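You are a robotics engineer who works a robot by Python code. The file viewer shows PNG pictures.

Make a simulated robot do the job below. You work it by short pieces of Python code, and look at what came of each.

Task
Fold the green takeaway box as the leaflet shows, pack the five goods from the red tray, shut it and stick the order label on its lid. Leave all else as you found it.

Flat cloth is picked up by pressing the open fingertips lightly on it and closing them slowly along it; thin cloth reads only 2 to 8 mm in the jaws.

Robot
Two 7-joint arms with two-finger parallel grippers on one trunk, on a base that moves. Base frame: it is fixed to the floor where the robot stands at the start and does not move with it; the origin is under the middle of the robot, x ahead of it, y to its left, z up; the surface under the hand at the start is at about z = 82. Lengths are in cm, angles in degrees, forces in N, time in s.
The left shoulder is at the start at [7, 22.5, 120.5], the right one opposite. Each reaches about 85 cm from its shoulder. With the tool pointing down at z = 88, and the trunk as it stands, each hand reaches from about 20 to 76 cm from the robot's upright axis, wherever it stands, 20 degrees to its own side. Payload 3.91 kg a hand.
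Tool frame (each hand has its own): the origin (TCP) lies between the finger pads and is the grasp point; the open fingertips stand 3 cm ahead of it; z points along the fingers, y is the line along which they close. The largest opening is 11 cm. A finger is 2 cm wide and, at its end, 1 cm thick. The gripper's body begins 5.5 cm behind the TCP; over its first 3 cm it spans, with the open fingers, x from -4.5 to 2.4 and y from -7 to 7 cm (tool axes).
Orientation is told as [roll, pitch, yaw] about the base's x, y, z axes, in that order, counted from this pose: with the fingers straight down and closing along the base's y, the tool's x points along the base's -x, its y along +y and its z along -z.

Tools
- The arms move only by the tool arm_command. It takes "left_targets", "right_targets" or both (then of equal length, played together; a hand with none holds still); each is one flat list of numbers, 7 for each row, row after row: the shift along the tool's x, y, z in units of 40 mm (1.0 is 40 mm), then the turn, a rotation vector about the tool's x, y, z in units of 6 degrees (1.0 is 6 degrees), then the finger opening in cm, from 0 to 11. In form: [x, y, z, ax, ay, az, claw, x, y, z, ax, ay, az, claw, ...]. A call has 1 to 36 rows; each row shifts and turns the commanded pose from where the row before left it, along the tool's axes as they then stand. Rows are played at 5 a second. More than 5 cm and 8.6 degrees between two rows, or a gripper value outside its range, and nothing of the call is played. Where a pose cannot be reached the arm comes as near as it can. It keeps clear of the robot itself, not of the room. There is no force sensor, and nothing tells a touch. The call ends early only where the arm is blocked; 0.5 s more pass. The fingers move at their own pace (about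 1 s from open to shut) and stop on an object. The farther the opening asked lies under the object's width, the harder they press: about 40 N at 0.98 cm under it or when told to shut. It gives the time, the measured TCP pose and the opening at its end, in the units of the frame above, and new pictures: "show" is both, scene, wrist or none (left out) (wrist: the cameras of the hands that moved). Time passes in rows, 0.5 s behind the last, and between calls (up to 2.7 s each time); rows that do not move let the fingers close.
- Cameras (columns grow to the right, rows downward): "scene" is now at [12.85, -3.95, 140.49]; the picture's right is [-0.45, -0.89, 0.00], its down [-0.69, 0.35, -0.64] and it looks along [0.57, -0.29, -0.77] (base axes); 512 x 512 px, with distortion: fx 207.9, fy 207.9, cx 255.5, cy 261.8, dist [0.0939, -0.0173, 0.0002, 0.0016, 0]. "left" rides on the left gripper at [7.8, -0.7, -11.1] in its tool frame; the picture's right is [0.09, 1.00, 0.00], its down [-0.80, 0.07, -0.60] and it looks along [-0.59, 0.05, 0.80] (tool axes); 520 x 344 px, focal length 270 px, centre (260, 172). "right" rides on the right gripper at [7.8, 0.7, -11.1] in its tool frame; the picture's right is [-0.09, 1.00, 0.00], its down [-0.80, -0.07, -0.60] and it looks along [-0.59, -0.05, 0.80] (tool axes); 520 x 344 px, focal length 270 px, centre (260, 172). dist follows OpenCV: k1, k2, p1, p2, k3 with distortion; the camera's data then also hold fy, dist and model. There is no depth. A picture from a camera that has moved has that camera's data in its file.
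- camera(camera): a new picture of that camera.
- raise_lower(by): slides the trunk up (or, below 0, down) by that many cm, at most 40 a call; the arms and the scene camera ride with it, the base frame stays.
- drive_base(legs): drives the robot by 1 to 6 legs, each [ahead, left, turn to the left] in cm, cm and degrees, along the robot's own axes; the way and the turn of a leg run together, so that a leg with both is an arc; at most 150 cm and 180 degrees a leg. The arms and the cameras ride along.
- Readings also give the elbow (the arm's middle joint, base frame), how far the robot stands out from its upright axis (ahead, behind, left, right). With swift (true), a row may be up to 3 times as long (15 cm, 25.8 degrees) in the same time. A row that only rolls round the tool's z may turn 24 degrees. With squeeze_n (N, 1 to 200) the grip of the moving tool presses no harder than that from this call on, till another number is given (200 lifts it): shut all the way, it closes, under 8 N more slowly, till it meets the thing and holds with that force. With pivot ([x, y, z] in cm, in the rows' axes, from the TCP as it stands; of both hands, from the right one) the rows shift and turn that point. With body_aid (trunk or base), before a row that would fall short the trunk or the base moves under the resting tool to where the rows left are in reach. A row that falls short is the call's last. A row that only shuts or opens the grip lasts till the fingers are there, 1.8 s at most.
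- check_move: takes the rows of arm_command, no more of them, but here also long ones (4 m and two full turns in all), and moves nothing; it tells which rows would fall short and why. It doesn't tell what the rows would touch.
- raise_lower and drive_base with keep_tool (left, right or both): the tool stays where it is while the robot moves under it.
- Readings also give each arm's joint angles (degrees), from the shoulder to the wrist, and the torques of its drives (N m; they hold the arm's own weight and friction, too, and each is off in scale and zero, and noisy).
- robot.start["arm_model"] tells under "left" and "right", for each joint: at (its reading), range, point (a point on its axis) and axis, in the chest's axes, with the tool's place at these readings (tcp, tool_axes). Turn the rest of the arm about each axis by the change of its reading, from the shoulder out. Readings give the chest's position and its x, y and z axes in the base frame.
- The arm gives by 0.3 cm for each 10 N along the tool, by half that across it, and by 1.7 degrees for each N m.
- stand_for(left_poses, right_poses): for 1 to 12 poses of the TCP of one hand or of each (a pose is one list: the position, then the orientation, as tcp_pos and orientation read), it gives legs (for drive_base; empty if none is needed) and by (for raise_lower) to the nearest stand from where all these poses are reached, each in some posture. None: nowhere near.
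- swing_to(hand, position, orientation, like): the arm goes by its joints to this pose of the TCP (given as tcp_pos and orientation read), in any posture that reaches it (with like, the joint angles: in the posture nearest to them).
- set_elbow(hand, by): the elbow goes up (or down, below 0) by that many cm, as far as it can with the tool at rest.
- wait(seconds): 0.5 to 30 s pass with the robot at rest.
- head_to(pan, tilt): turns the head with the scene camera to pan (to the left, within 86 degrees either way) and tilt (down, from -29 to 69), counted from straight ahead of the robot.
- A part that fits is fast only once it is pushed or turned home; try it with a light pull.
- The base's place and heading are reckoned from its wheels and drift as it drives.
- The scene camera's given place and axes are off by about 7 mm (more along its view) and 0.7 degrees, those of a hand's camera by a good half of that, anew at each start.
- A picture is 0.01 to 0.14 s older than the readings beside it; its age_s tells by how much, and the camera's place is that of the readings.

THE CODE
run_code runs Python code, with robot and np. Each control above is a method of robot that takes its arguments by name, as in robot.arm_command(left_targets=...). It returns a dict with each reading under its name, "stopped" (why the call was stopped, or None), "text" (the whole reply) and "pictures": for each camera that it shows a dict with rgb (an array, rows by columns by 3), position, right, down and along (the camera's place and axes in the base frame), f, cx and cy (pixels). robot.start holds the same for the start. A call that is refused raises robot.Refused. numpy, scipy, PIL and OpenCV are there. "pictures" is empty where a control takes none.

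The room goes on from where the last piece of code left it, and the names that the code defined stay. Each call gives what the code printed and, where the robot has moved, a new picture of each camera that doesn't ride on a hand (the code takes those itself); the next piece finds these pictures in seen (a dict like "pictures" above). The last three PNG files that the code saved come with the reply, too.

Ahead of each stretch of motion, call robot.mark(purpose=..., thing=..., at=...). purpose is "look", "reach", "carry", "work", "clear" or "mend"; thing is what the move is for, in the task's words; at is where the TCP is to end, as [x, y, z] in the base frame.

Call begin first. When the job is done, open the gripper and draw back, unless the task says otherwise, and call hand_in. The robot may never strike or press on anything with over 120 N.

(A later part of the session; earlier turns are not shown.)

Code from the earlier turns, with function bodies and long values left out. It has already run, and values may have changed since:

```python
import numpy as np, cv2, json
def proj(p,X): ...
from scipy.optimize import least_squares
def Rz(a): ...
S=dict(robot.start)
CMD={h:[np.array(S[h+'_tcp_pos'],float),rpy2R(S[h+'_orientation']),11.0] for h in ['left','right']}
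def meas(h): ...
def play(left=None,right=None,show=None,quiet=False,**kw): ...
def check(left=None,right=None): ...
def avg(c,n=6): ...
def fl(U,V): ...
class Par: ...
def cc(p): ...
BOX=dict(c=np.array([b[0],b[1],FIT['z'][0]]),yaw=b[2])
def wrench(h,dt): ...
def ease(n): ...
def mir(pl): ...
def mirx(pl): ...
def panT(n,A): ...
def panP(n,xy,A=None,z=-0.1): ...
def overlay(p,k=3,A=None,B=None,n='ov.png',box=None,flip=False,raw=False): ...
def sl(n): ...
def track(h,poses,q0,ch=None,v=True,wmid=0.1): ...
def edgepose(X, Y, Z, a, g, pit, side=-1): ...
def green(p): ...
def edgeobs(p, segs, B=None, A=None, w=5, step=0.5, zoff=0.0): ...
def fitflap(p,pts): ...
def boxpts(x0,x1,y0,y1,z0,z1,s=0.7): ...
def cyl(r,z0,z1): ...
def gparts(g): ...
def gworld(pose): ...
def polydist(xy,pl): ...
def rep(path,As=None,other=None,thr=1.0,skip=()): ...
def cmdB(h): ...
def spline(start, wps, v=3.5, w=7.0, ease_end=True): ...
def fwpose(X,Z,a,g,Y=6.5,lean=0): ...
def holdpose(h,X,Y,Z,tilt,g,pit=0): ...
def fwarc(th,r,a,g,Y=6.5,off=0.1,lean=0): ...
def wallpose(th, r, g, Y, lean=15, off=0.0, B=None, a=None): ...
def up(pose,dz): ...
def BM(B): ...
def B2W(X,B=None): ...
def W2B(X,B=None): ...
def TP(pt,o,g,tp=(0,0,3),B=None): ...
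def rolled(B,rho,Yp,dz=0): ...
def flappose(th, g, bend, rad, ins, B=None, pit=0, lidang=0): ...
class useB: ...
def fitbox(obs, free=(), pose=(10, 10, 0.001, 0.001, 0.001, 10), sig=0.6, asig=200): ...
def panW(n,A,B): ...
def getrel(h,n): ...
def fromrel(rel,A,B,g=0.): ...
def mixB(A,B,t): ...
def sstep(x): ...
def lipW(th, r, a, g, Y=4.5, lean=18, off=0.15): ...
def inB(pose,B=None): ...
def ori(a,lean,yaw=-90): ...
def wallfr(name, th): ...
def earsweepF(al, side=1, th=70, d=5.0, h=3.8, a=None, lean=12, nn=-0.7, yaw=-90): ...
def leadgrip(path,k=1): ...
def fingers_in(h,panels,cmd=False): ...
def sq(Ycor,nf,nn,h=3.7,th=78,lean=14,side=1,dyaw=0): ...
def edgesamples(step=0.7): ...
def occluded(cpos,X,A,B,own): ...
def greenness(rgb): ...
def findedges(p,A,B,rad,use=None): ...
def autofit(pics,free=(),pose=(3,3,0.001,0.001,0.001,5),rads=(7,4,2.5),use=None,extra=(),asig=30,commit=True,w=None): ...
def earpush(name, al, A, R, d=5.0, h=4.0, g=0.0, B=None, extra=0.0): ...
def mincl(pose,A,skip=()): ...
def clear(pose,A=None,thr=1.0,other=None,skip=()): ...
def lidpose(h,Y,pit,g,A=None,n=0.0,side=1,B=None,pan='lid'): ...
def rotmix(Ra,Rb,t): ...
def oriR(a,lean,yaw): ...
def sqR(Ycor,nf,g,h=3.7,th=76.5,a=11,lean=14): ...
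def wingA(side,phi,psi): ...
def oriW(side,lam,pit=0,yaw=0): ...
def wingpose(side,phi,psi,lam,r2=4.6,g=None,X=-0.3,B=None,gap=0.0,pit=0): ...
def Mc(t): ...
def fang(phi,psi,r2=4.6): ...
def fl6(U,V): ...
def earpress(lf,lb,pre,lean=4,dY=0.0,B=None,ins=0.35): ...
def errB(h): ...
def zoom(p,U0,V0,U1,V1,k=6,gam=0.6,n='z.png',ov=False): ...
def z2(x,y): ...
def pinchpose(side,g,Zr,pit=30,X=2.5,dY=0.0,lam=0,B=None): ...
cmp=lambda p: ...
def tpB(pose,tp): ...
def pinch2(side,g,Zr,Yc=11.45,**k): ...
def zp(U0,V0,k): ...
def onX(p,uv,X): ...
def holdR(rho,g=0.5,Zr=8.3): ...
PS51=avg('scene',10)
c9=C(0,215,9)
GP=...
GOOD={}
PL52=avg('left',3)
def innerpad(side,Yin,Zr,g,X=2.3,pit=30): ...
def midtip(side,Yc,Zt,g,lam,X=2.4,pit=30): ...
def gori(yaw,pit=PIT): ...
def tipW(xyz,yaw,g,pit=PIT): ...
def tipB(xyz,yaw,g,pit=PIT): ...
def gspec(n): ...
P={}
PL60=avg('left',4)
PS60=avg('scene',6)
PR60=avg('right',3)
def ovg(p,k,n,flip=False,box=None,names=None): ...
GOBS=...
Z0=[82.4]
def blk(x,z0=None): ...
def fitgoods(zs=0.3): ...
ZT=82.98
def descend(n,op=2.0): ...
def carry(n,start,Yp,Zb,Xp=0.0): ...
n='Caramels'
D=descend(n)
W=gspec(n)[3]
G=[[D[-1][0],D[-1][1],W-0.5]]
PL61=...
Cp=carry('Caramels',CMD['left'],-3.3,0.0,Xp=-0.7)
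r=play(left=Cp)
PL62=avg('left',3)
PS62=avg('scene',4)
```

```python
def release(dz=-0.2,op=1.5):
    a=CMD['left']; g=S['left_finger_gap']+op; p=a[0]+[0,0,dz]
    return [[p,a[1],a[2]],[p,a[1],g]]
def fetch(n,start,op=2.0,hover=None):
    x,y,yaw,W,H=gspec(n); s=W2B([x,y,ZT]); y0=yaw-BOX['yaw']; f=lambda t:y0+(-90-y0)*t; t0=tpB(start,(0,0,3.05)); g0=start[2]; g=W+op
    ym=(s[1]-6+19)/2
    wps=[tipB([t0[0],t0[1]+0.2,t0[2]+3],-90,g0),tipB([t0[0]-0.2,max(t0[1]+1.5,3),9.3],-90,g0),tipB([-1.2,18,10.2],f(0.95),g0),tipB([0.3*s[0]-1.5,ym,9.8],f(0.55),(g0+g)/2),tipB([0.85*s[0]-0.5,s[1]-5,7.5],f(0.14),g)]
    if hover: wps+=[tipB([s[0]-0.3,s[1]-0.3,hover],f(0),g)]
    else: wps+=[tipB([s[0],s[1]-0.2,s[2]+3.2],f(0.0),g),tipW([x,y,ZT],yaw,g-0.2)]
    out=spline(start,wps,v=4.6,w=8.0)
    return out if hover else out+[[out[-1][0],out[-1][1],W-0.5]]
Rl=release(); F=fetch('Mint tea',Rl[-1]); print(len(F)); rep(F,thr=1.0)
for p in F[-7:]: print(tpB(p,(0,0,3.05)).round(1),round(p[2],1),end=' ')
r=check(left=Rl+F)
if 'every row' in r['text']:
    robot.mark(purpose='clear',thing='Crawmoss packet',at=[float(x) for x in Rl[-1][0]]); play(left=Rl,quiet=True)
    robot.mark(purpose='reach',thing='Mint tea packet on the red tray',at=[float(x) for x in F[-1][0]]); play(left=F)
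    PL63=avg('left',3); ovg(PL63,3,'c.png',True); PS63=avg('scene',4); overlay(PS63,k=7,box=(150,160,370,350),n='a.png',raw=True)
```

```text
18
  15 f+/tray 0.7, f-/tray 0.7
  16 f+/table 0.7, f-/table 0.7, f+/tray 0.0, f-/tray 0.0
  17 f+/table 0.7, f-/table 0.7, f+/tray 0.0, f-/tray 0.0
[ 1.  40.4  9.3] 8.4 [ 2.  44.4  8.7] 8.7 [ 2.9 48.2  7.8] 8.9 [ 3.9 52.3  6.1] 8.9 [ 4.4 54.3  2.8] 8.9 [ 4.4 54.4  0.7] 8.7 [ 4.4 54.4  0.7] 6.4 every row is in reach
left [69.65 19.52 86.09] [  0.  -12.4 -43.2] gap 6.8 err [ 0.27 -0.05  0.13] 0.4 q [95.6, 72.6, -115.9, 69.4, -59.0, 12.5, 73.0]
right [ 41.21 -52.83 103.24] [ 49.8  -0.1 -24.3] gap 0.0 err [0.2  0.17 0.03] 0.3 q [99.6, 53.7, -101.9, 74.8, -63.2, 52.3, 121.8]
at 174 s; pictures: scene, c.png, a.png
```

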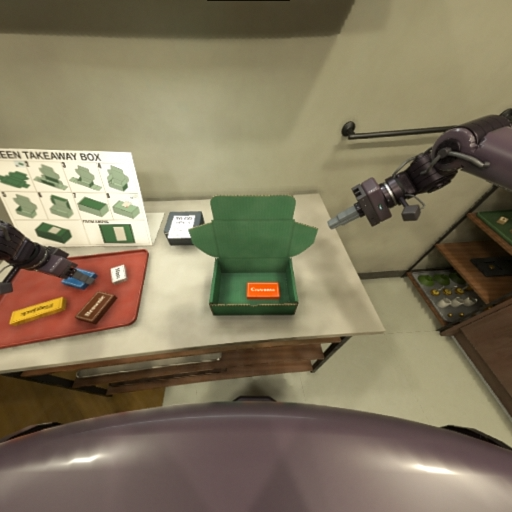

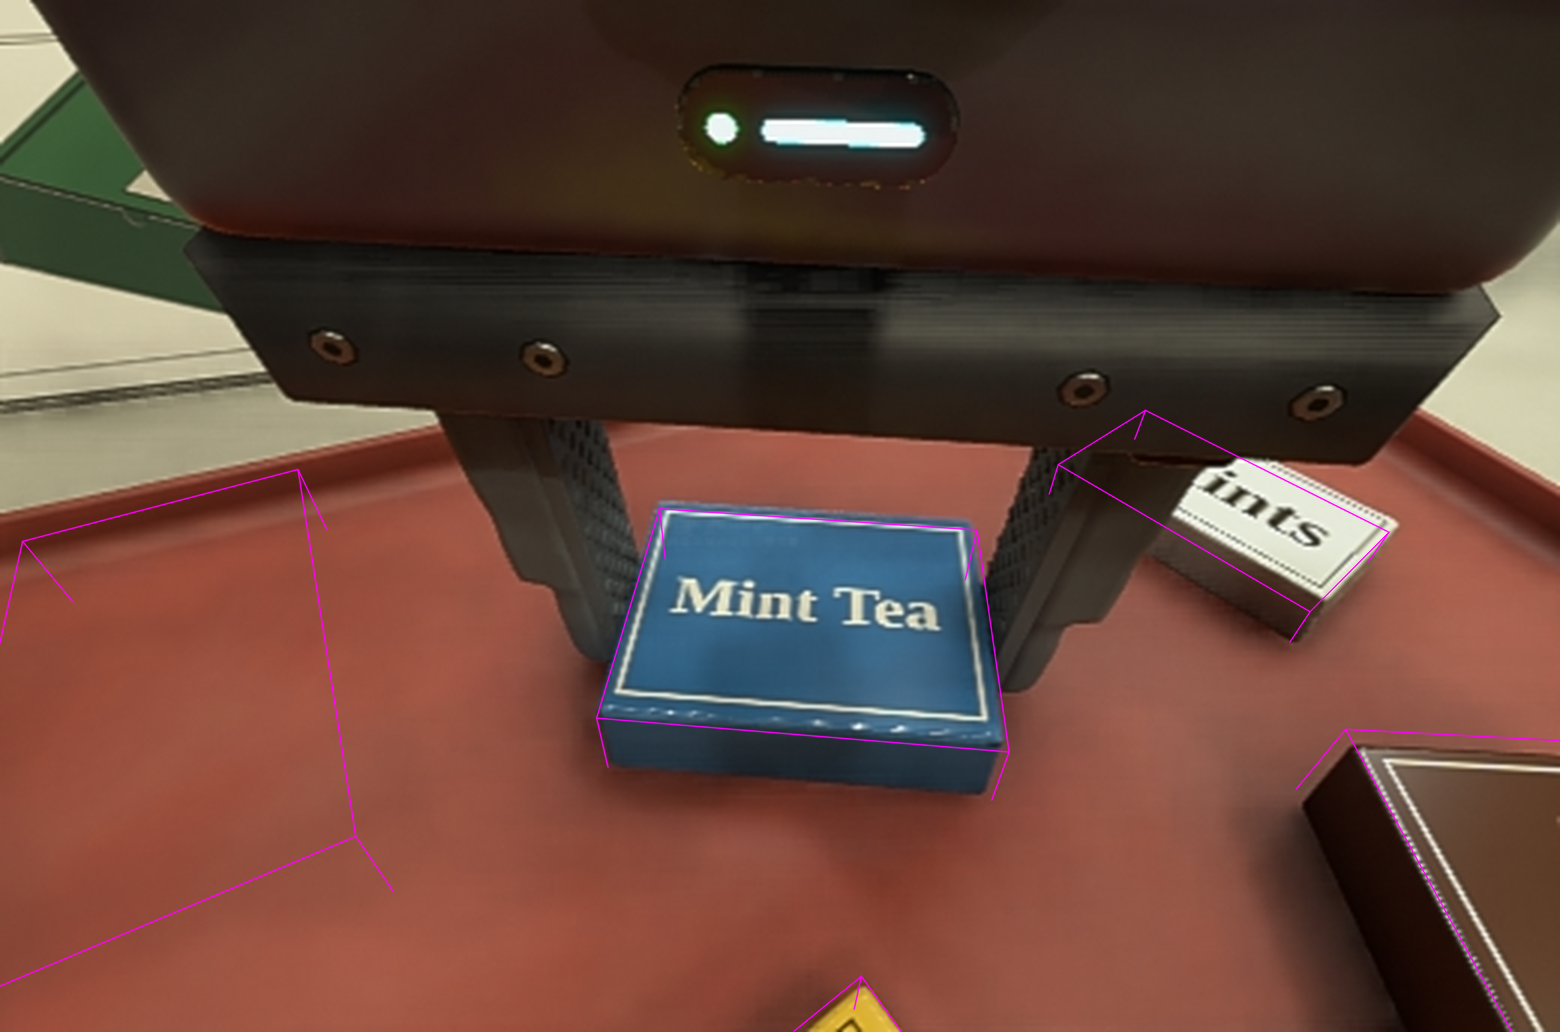

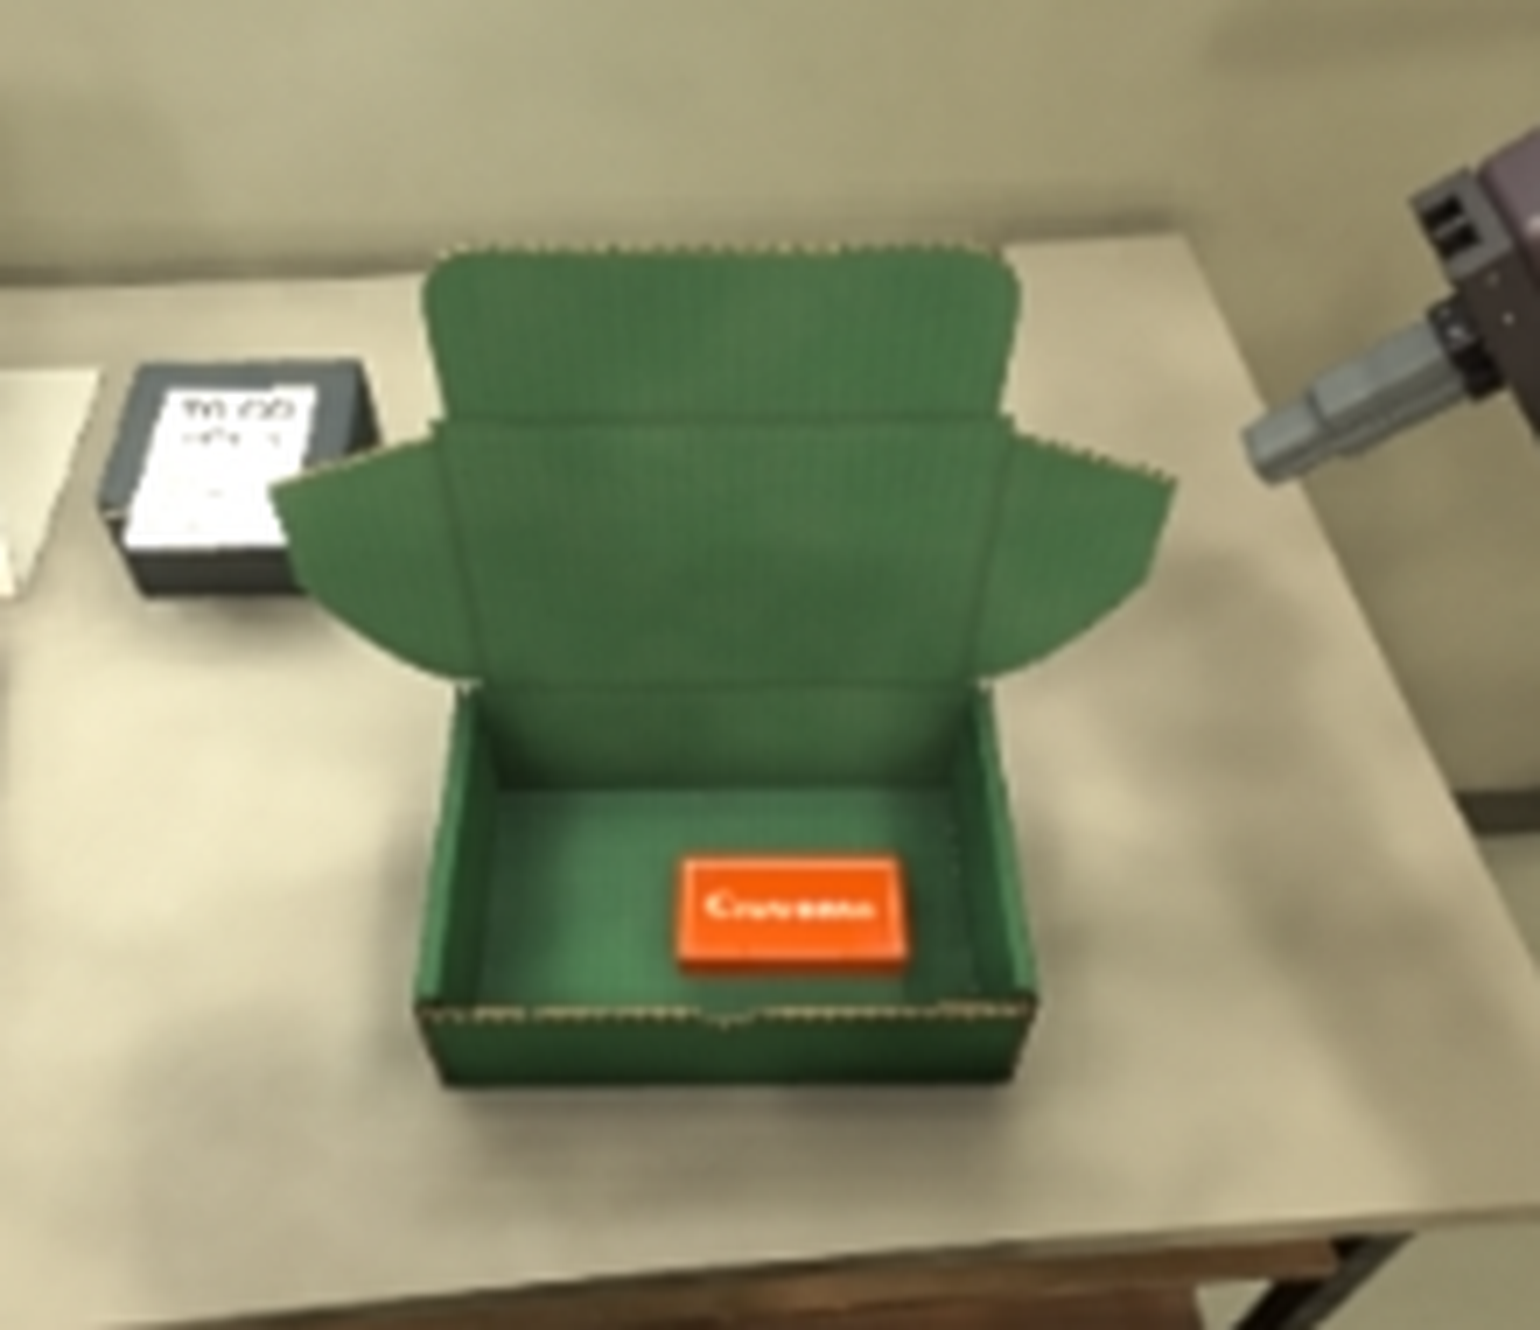

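```python
GOBS['Mints']+=[(PL63,'t',1,fl(1397,522),0.8),(PL63,'t',0,fl(1318,602),0.8),(PL63,'b',0,fl(1297,642),0.8)]
GOBS['Brownie']+=[(PL63,'t',3,fl(1357,745),0.8),(PL63,'b',3,fl(1303,803),0.8)]
GOBS['Flapjack']+=[(PL63,'t',2,fl(862,985),0.8)]
fitgoods()
Cp=carry('Mint tea',CMD['left'],5.2,0.0,Xp=-0.7); rep(Cp[1:],thr=0.8)
for p in Cp[-6:]: print(tpB(p,(0,0,3.05)).round(1),end=' ')
r=check(left=Cp)
if 'every row' in r['text']:
    robot.mark(purpose='carry',thing='Mint Tea packet',at=[float(x) for x in Cp[-1][0]]); r=play(left=Cp); print(errB('left'),tpB(meas('left'),(0,0,3.05)))
    PL64=avg('left',2); overlay(PL64,k=2,flip=True,n='b.png',raw=True)
    if not r['stopped'] and abs(S['left_finger_gap']-6.8)<0.2:
        Rl=release(-0.1,1.3); F=fetch('Brownie',Rl[-1]); rep(F[:-3],thr=0.8)
        robot.mark(purpose='clear',thing='Mint Tea packet',at=[float(x) for x in Rl[-1][0]]); play(left=Rl,quiet=True)
        if 'every row' in check(left=F)['text']:
            robot.mark(purpose='reach',thing='Brownie packet on the red tray',at=[float(x) for x in F[-1][0]]); play(left=F)
            PL65=avg('left',3); ovg(PL65,3,'c.png',True); PS65=avg('scene',4); overlay(PS65,k=7,box=(150,160,370,350),n='a.png',raw=True)
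```

```text
Caramels [ 75.64  29.03 -10.01   9.77   5.09   1.83]
Mint tea [ 69.84  19.14 -43.33   5.47   6.94   1.54]
Mints [66.94  8.65  0.93  6.    3.88  1.2 ]
Brownie [ 57.02  14.64 -39.58   8.42   5.49   1.93]
Flapjack [62.91 28.35 -3.01  3.69 11.11  1.25]
z0,bias [82.48  0.13 -0.75] [0.08 0.35 0.13] maxres 3.4
  14 f+/bot 0.3, f-/bot 0.3, f+/table 0.5, f-/table 0.5
[-1.2 15.9 10.6] [-1.1 11.  10.3] [-1.   7.5  9.9] [-0.8  5.9  7. ] [-0.7  5.3  2.4] [-0.7  5.2  0.5] every row is in reach
left [ 44.35 -22.69  85.84] [   0.4  -12.  -115.6] gap 6.8 err [ 0.06 -0.25  0.1 ] 0.4 q [93.9, 30.2, -111.4, 100.5, -58.7, 3.3, 70.5]
right [ 41.05 -53.19 103.32] [ 50.    0.  -24.3] gap 0.0 err [ 0.04 -0.19  0.11] 0.3 q [99.9, 53.8, -101.8, 75.0, -63.5, 52.3, 121.9]
[ 0.17 -0.2   0.1 ] [-0.51  5.    0.61]
every row is in reach
left [56.71 15.02 85.85] [  0.2 -12.3 -39.4] gap 5.47 err [ 0.18 -0.02 -0.11] 0.4 q [94.4, 91.1, -112.0, 105.9, -60.6, -5.1, 89.7]
right [ 41.11 -52.9  103.26] [ 49.8  -0.2 -24.3] gap 0.0 err [0.1  0.1  0.05] 0.4 q [99.3, 53.6, -102.0, 74.6, -63.1, 52.3, 121.7]
at 185 s; pictures: scene, b.png, c.png, a.png
```

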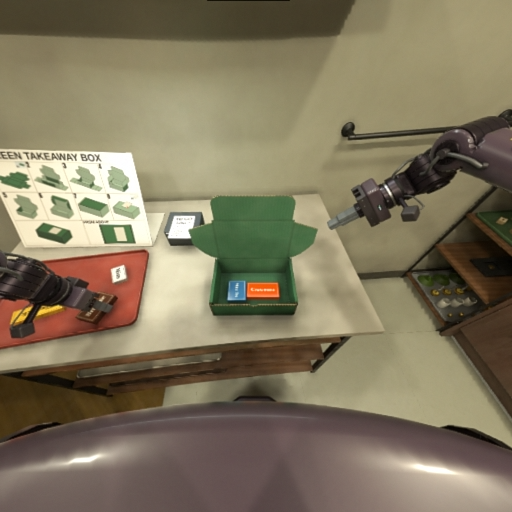

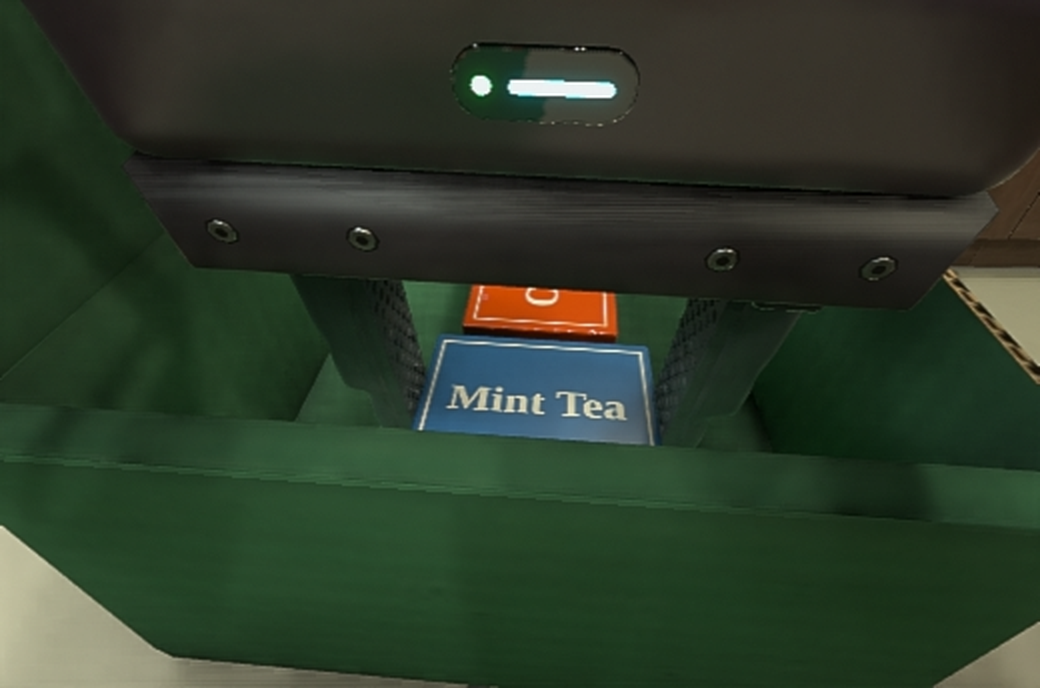

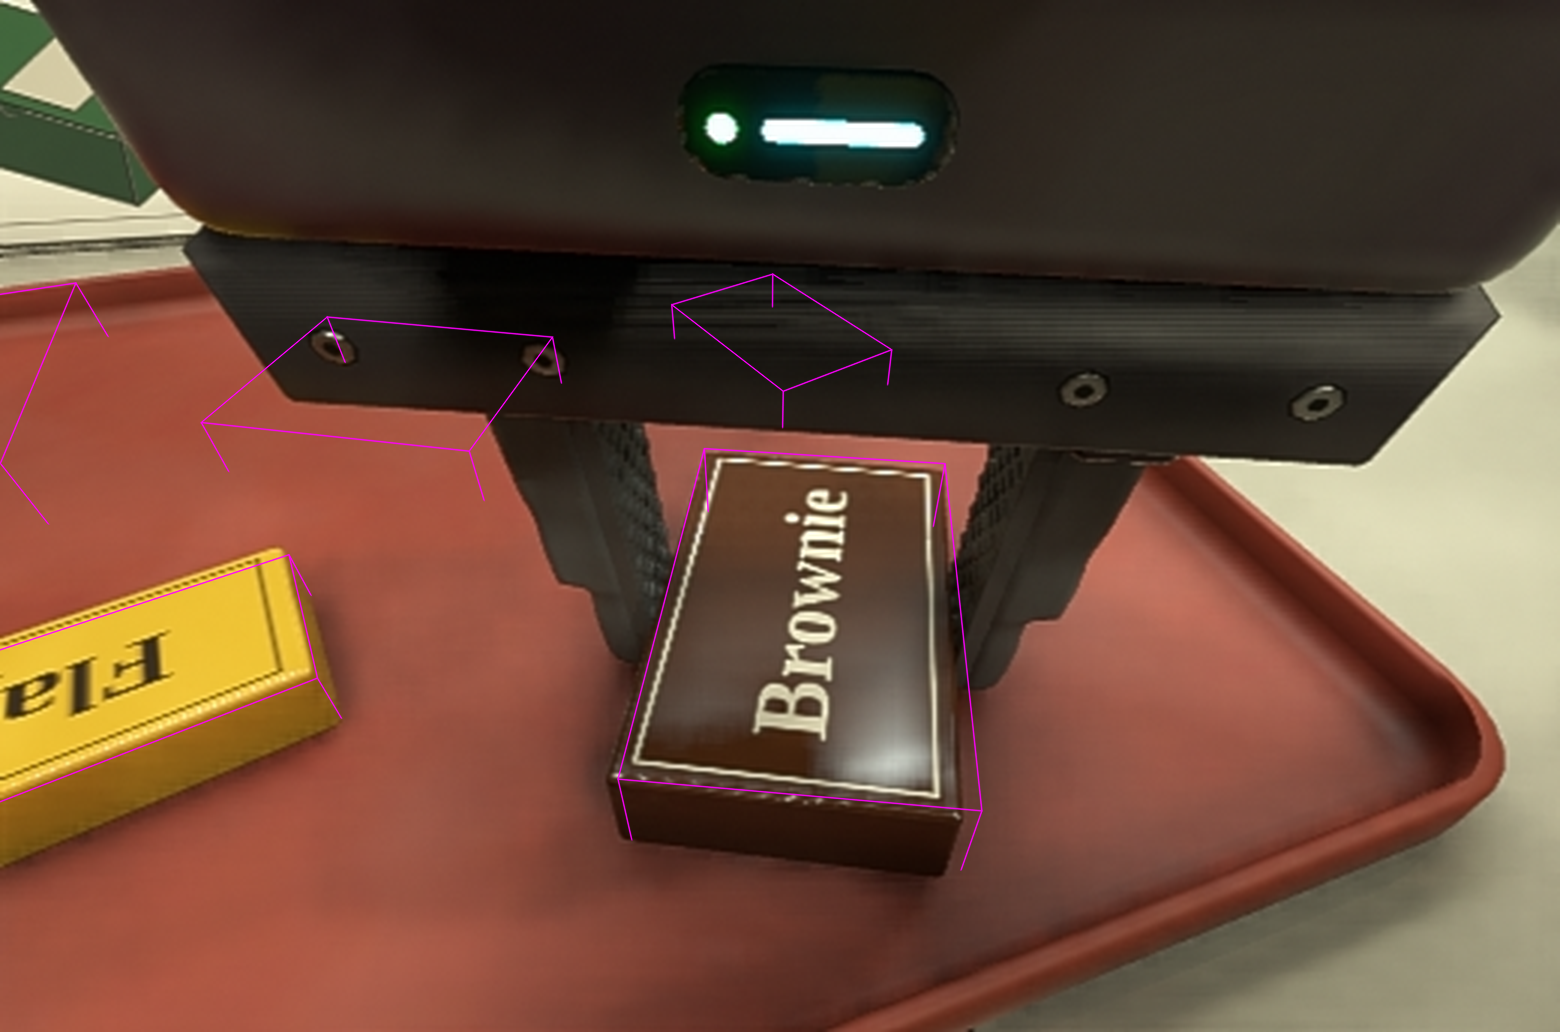

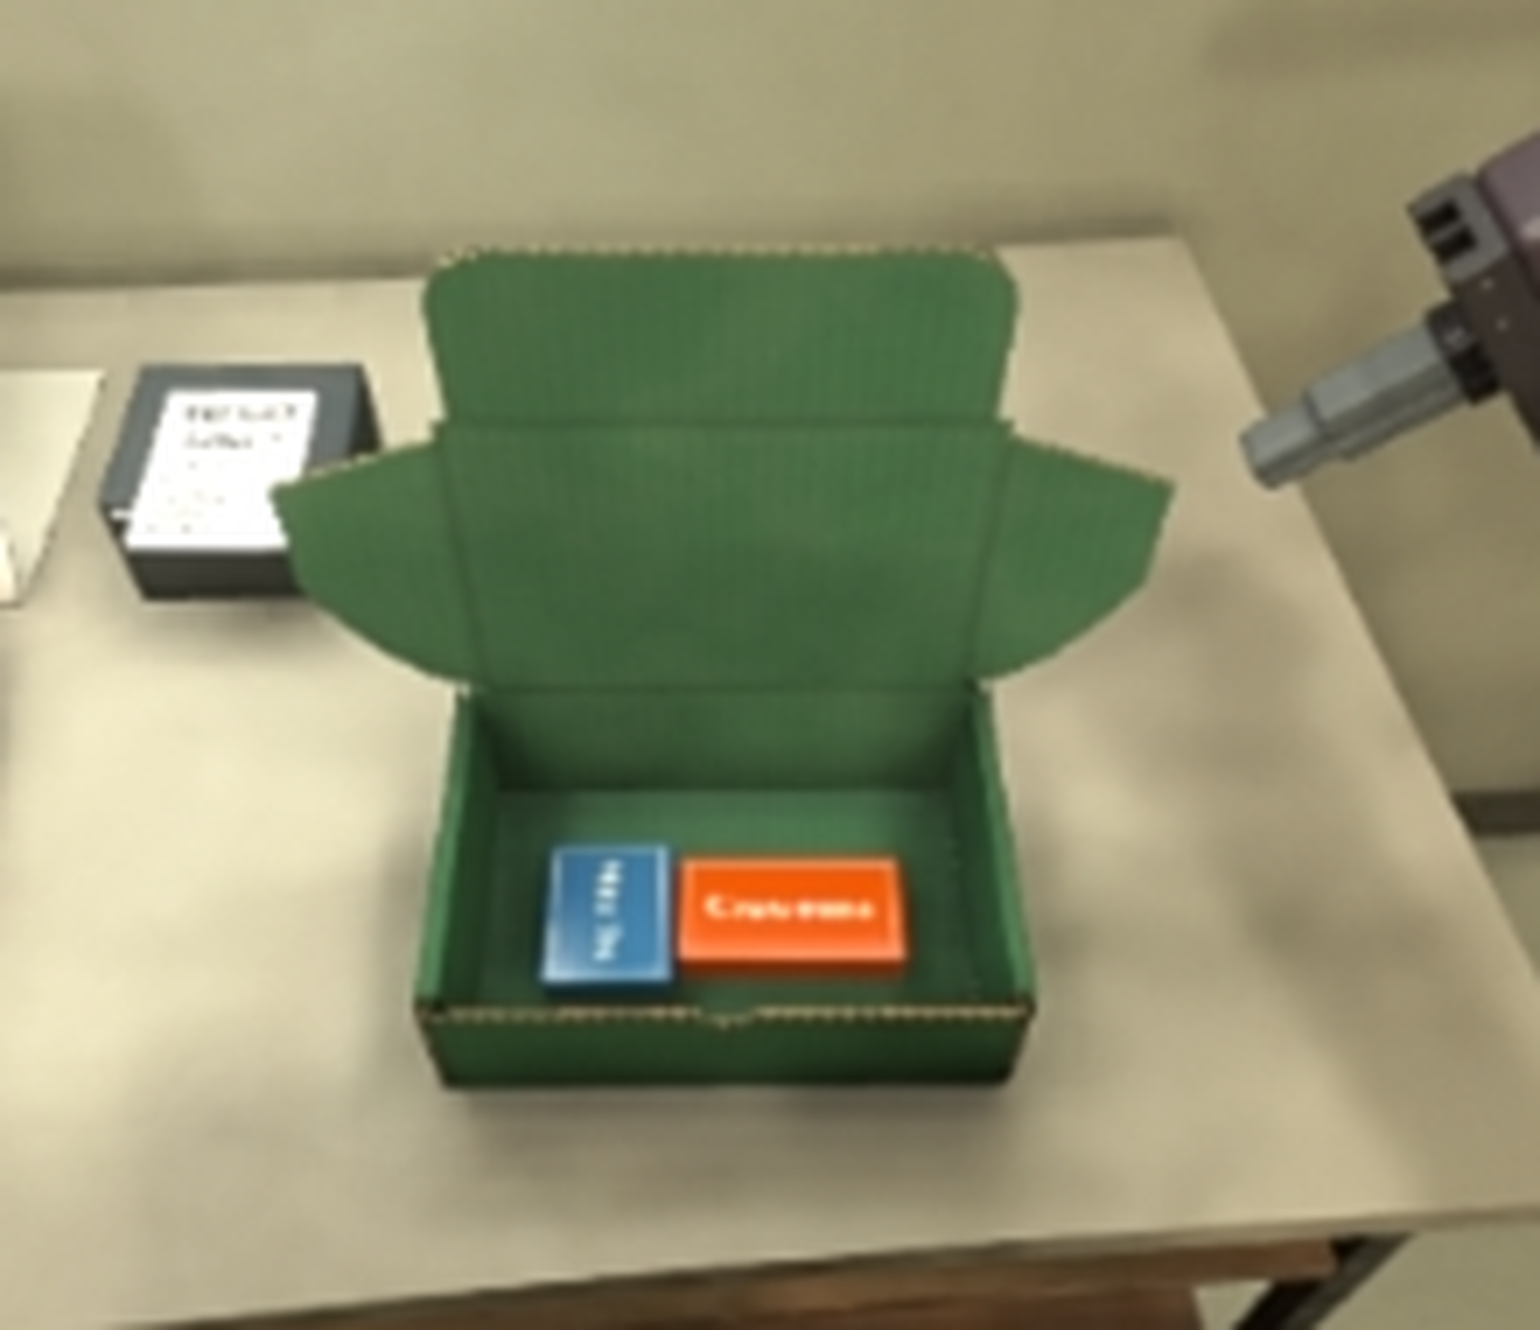

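```python
GOBS['Flapjack']+=[(PL65,'t',2,fl(283,546),0.8),(PL65,'t',1,fl(317,672),0.8),(PL65,'b',1,fl(338,722),0.8)]
gb=GOOD['Brownie'].copy(); fitgoods(); GOOD['Brownie']=gb
def step(n,Yp,Zb,nxt,lab,labn,Xp=-0.7):
    g0=S['left_finger_gap']
    Cp=carry(n,CMD['left'],Yp,Zb,Xp=Xp); rep(Cp[1:-1],thr=0.8)
    if 'every row' not in check(left=Cp)['text']: return
    robot.mark(purpose='carry',thing=lab,at=[float(x) for x in Cp[-1][0]]); r=play(left=Cp); print(errB('left'),tpB(meas('left'),(0,0,3.05)))
    overlay(avg('left',2),k=2,flip=True,n='b.png',raw=True)
    if r['stopped'] or abs(S['left_finger_gap']-g0)>0.2 or nxt is None: return
    Rl=release(-0.1,1.4); F=fetch(nxt,Rl[-1]); rep(F[:-3],thr=0.8)
    robot.mark(purpose='clear',thing=lab,at=[float(x) for x in Rl[-1][0]]); play(left=Rl,quiet=True)
    if 'every row' not in check(left=F)['text']: return
    robot.mark(purpose='reach',thing=labn+' on the red tray',at=[float(x) for x in F[-1][0]]); play(left=F)
    ovg(avg('left',3),2,'c.png',True,names=[nxt]); overlay(avg('scene',4),k=5,box=(150,160,370,350),n='a.png',raw=True)
step('Brownie',-3.2,1.8,'Mints','Brownie packet','Mints packet')
```

```text
Caramels [ 75.6   29.04 -10.     9.74   5.07   1.83]
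Mint tea [ 69.82  19.18 -43.32   5.46   6.92   1.53]
Mints [66.93  8.71  0.95  6.    3.87  1.18]
Brownie [ 57.01  14.67 -39.6    8.41   5.55   1.93]
Flapjack [62.82 28.32 -2.63  3.72 11.01  1.39]
z0,bias [82.54  0.41 -0.75] [0.06 0.25 0.12] maxres 3.7
every row is in reach
left [ 40.81 -30.41  87.63] [   0.4  -12.2 -115.6] gap 5.46 err [ 0.16 -0.4   0.15] 0.5 q [91.9, 16.7, -106.2, 92.1, -62.2, 3.7, 76.3]
right [ 41.03 -53.14 103.39] [ 49.9  -0.3 -24.3] gap 0.0 err [ 0.02 -0.14  0.18] 0.4 q [99.4, 53.8, -101.8, 75.0, -63.0, 52.1, 121.8]
[ 0.31 -0.29  0.15] [-0.37 -3.5   2.4 ]
every row is in reach
left [66.38  8.36 85.88] [ -0.4 -12.1   0.8] gap 3.73 err [ 0.08 -0.34 -0.08] 0.5 q [91.5, 66.2, -109.1, 85.9, -63.6, -6.9, 136.4]
right [ 41.19 -52.88 103.27] [ 49.8   0.  -24.3] gap 0.0 err [0.18 0.12 0.06] 0.3 q [99.3, 53.7, -101.9, 74.9, -63.0, 52.2, 121.7]
at 197 s; pictures: scene, b.png, c.png, a.png
```

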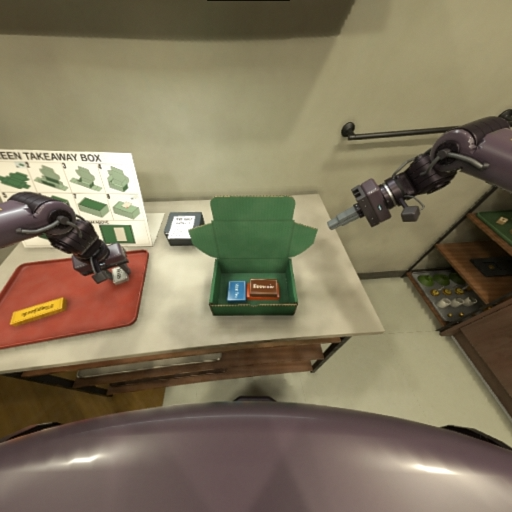

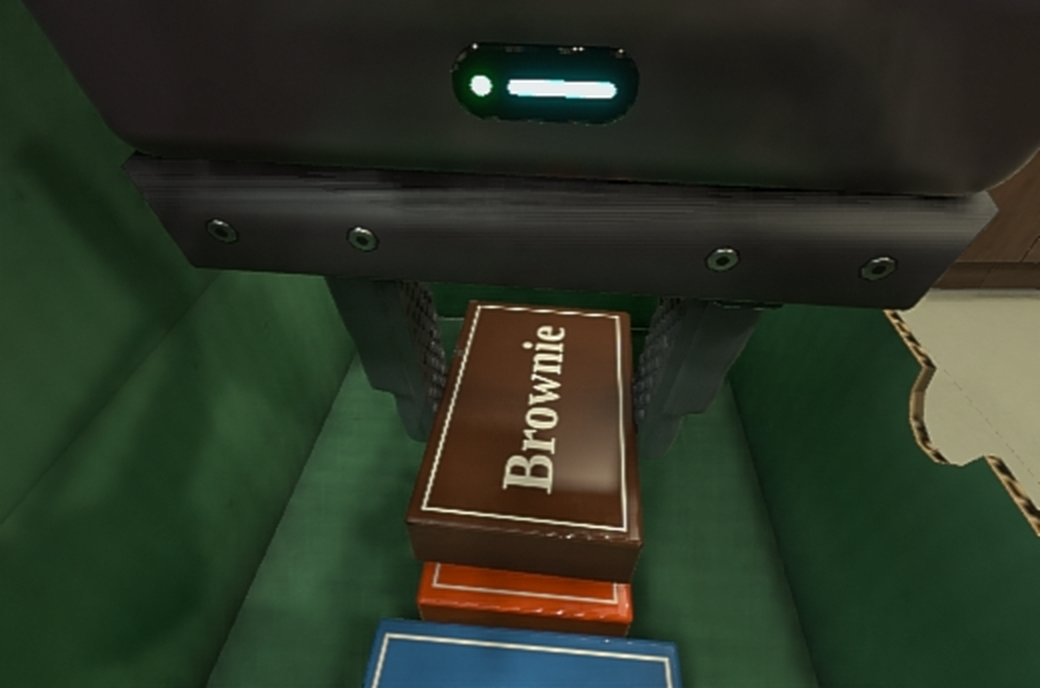

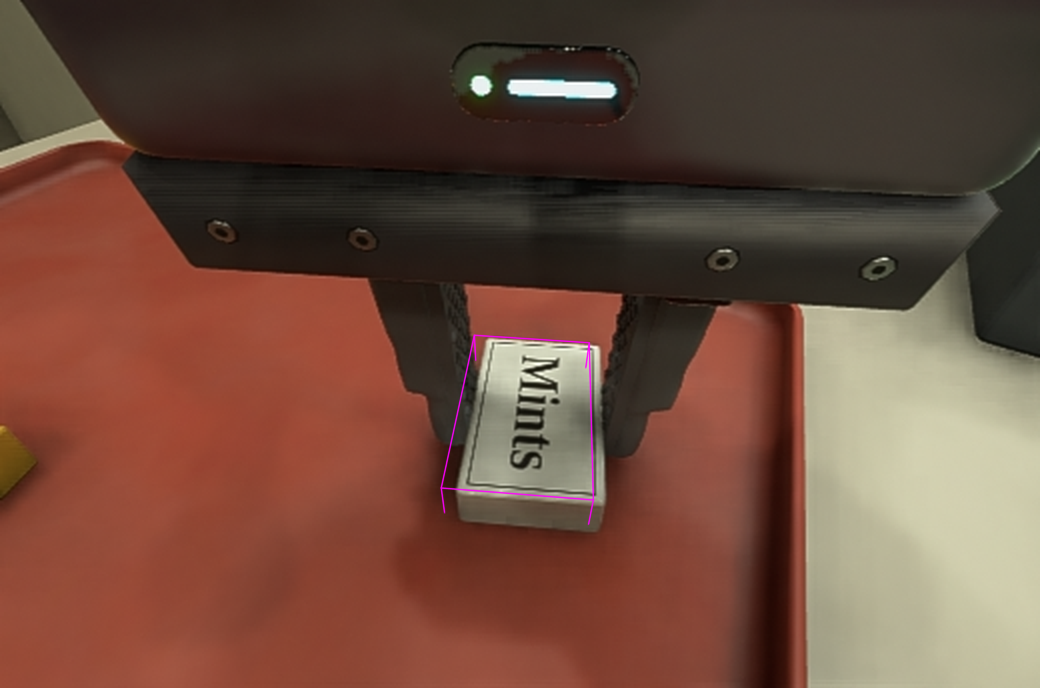

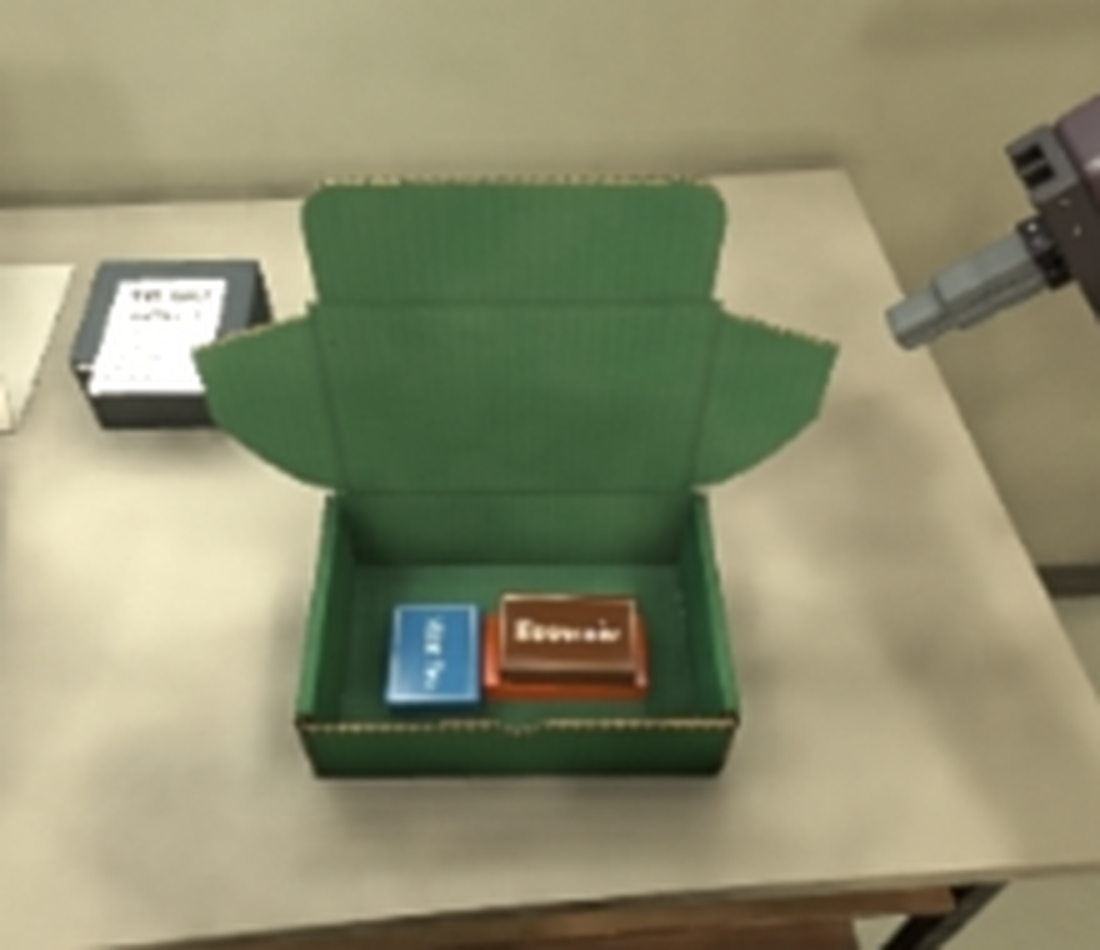

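```python
step('Mints',5.1,1.6,'Flapjack','Mints packet','Flapjack packet')
```

```text
every row is in reach
left [ 44.42 -22.84  87.56] [   0.7  -12.4 -115.7] gap 3.73 err [ 0.18 -0.31  0.28] 0.8 q [92.8, 31.1, -107.8, 100.6, -61.7, 2.8, 69.8]
right [ 40.99 -53.01 103.31] [ 49.9  -0.2 -24.4] gap 0.0 err [-0.02 -0.01  0.1 ] 0.3 q [99.3, 53.8, -101.9, 74.9, -63.0, 52.1, 121.7]
[ 0.29 -0.21  0.28] [-0.37  4.87  2.33]
every row is in reach
left [63.21 28.86 85.94] [  0.3 -12.  -92.9] gap 3.71 err [ 0.36 -0.1  -0.02] 0.4 q [88.8, 80.8, -109.3, 62.5, -69.7, 21.0, 6.9]
right [ 41.19 -52.95 103.22] [ 49.8  -0.1 -24.3] gap 0.0 err [0.18 0.05 0.01] 0.3 q [98.7, 53.6, -102.0, 74.6, -62.5, 52.0, 121.6]
at 207 s; pictures: scene, b.png, c.png, a.png
```

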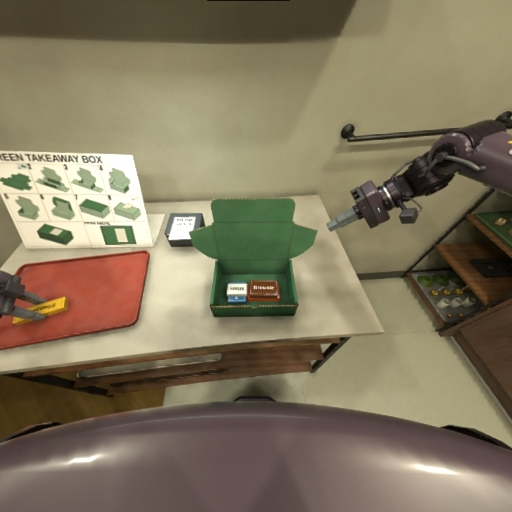

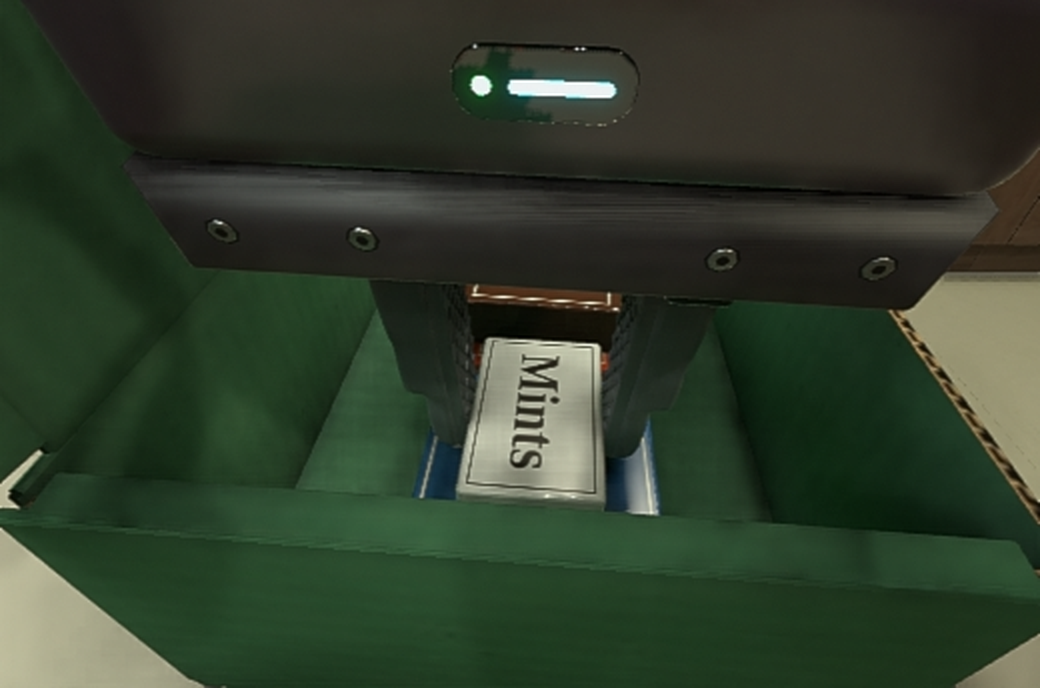

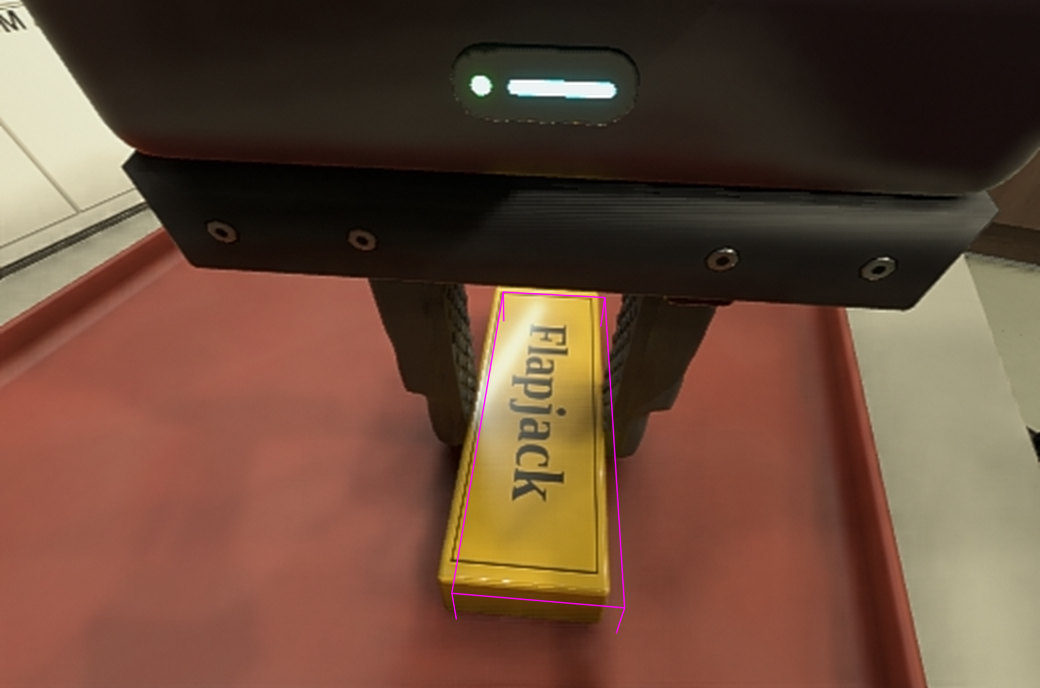

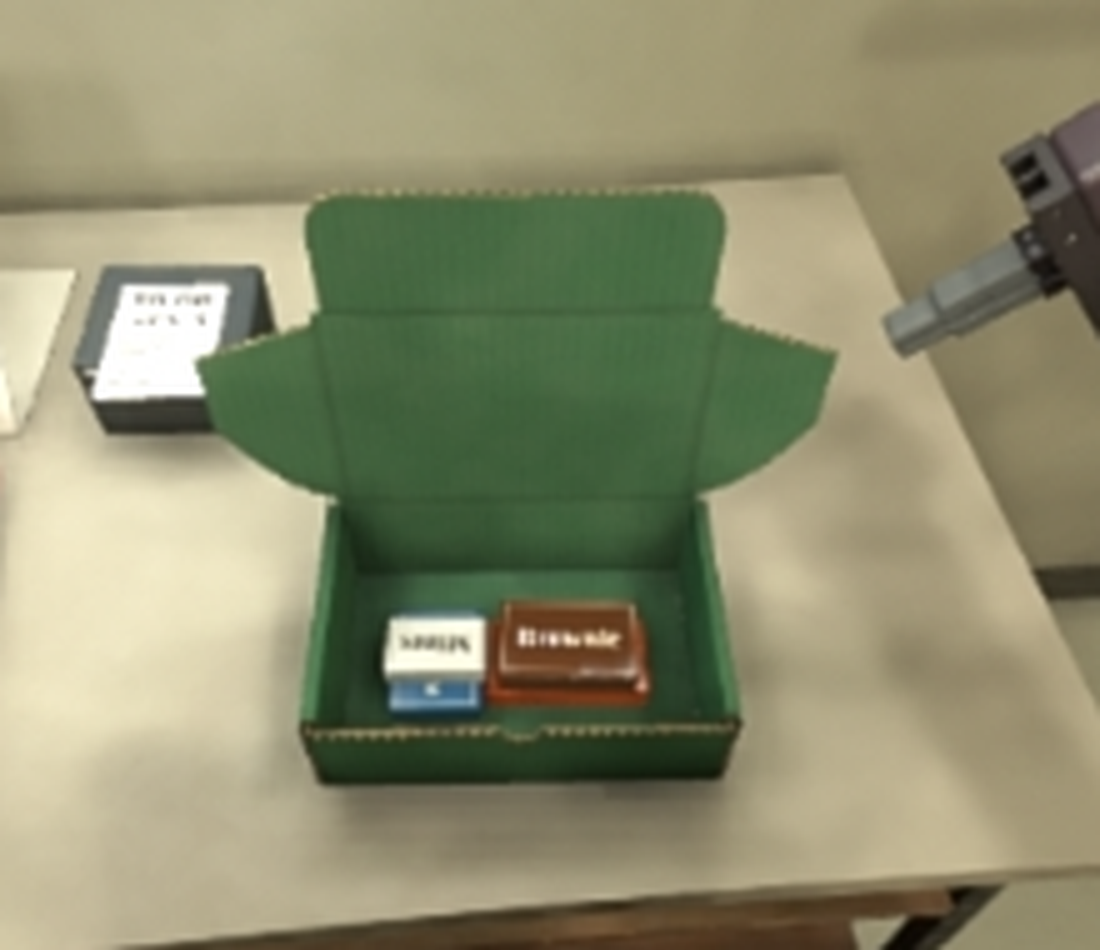

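```python
step('Flapjack',-2.4,3.75,None,'Flapjack packet',None)
PL66=P['left']; PS66=avg('scene',6); PR66=avg('right',4)
overlay(PS66,k=7,box=(150,160,370,350),n='a.png'); overlay(PR66,k=3,flip=True,n='c.png')
```

```text
every row is in reach
left [ 40.99 -29.7   89.66] [   0.4  -12.  -115.6] gap 3.71 err [-0.01 -0.41  0.23] 0.4 q [93.4, 18.4, -103.9, 94.3, -65.1, 4.4, 77.0]
right [ 41.1  -53.07 103.38] [ 50.   -0.2 -24.3] gap 0.0 err [ 0.09 -0.07  0.17] 0.3 q [100.1, 53.8, -102.8, 75.3, -62.2, 52.5, 122.4]
[ 0.17 -0.37  0.23] [-0.51 -2.77  4.43]
at 212 s; pictures: scene, b.png, a.png, c.png
```

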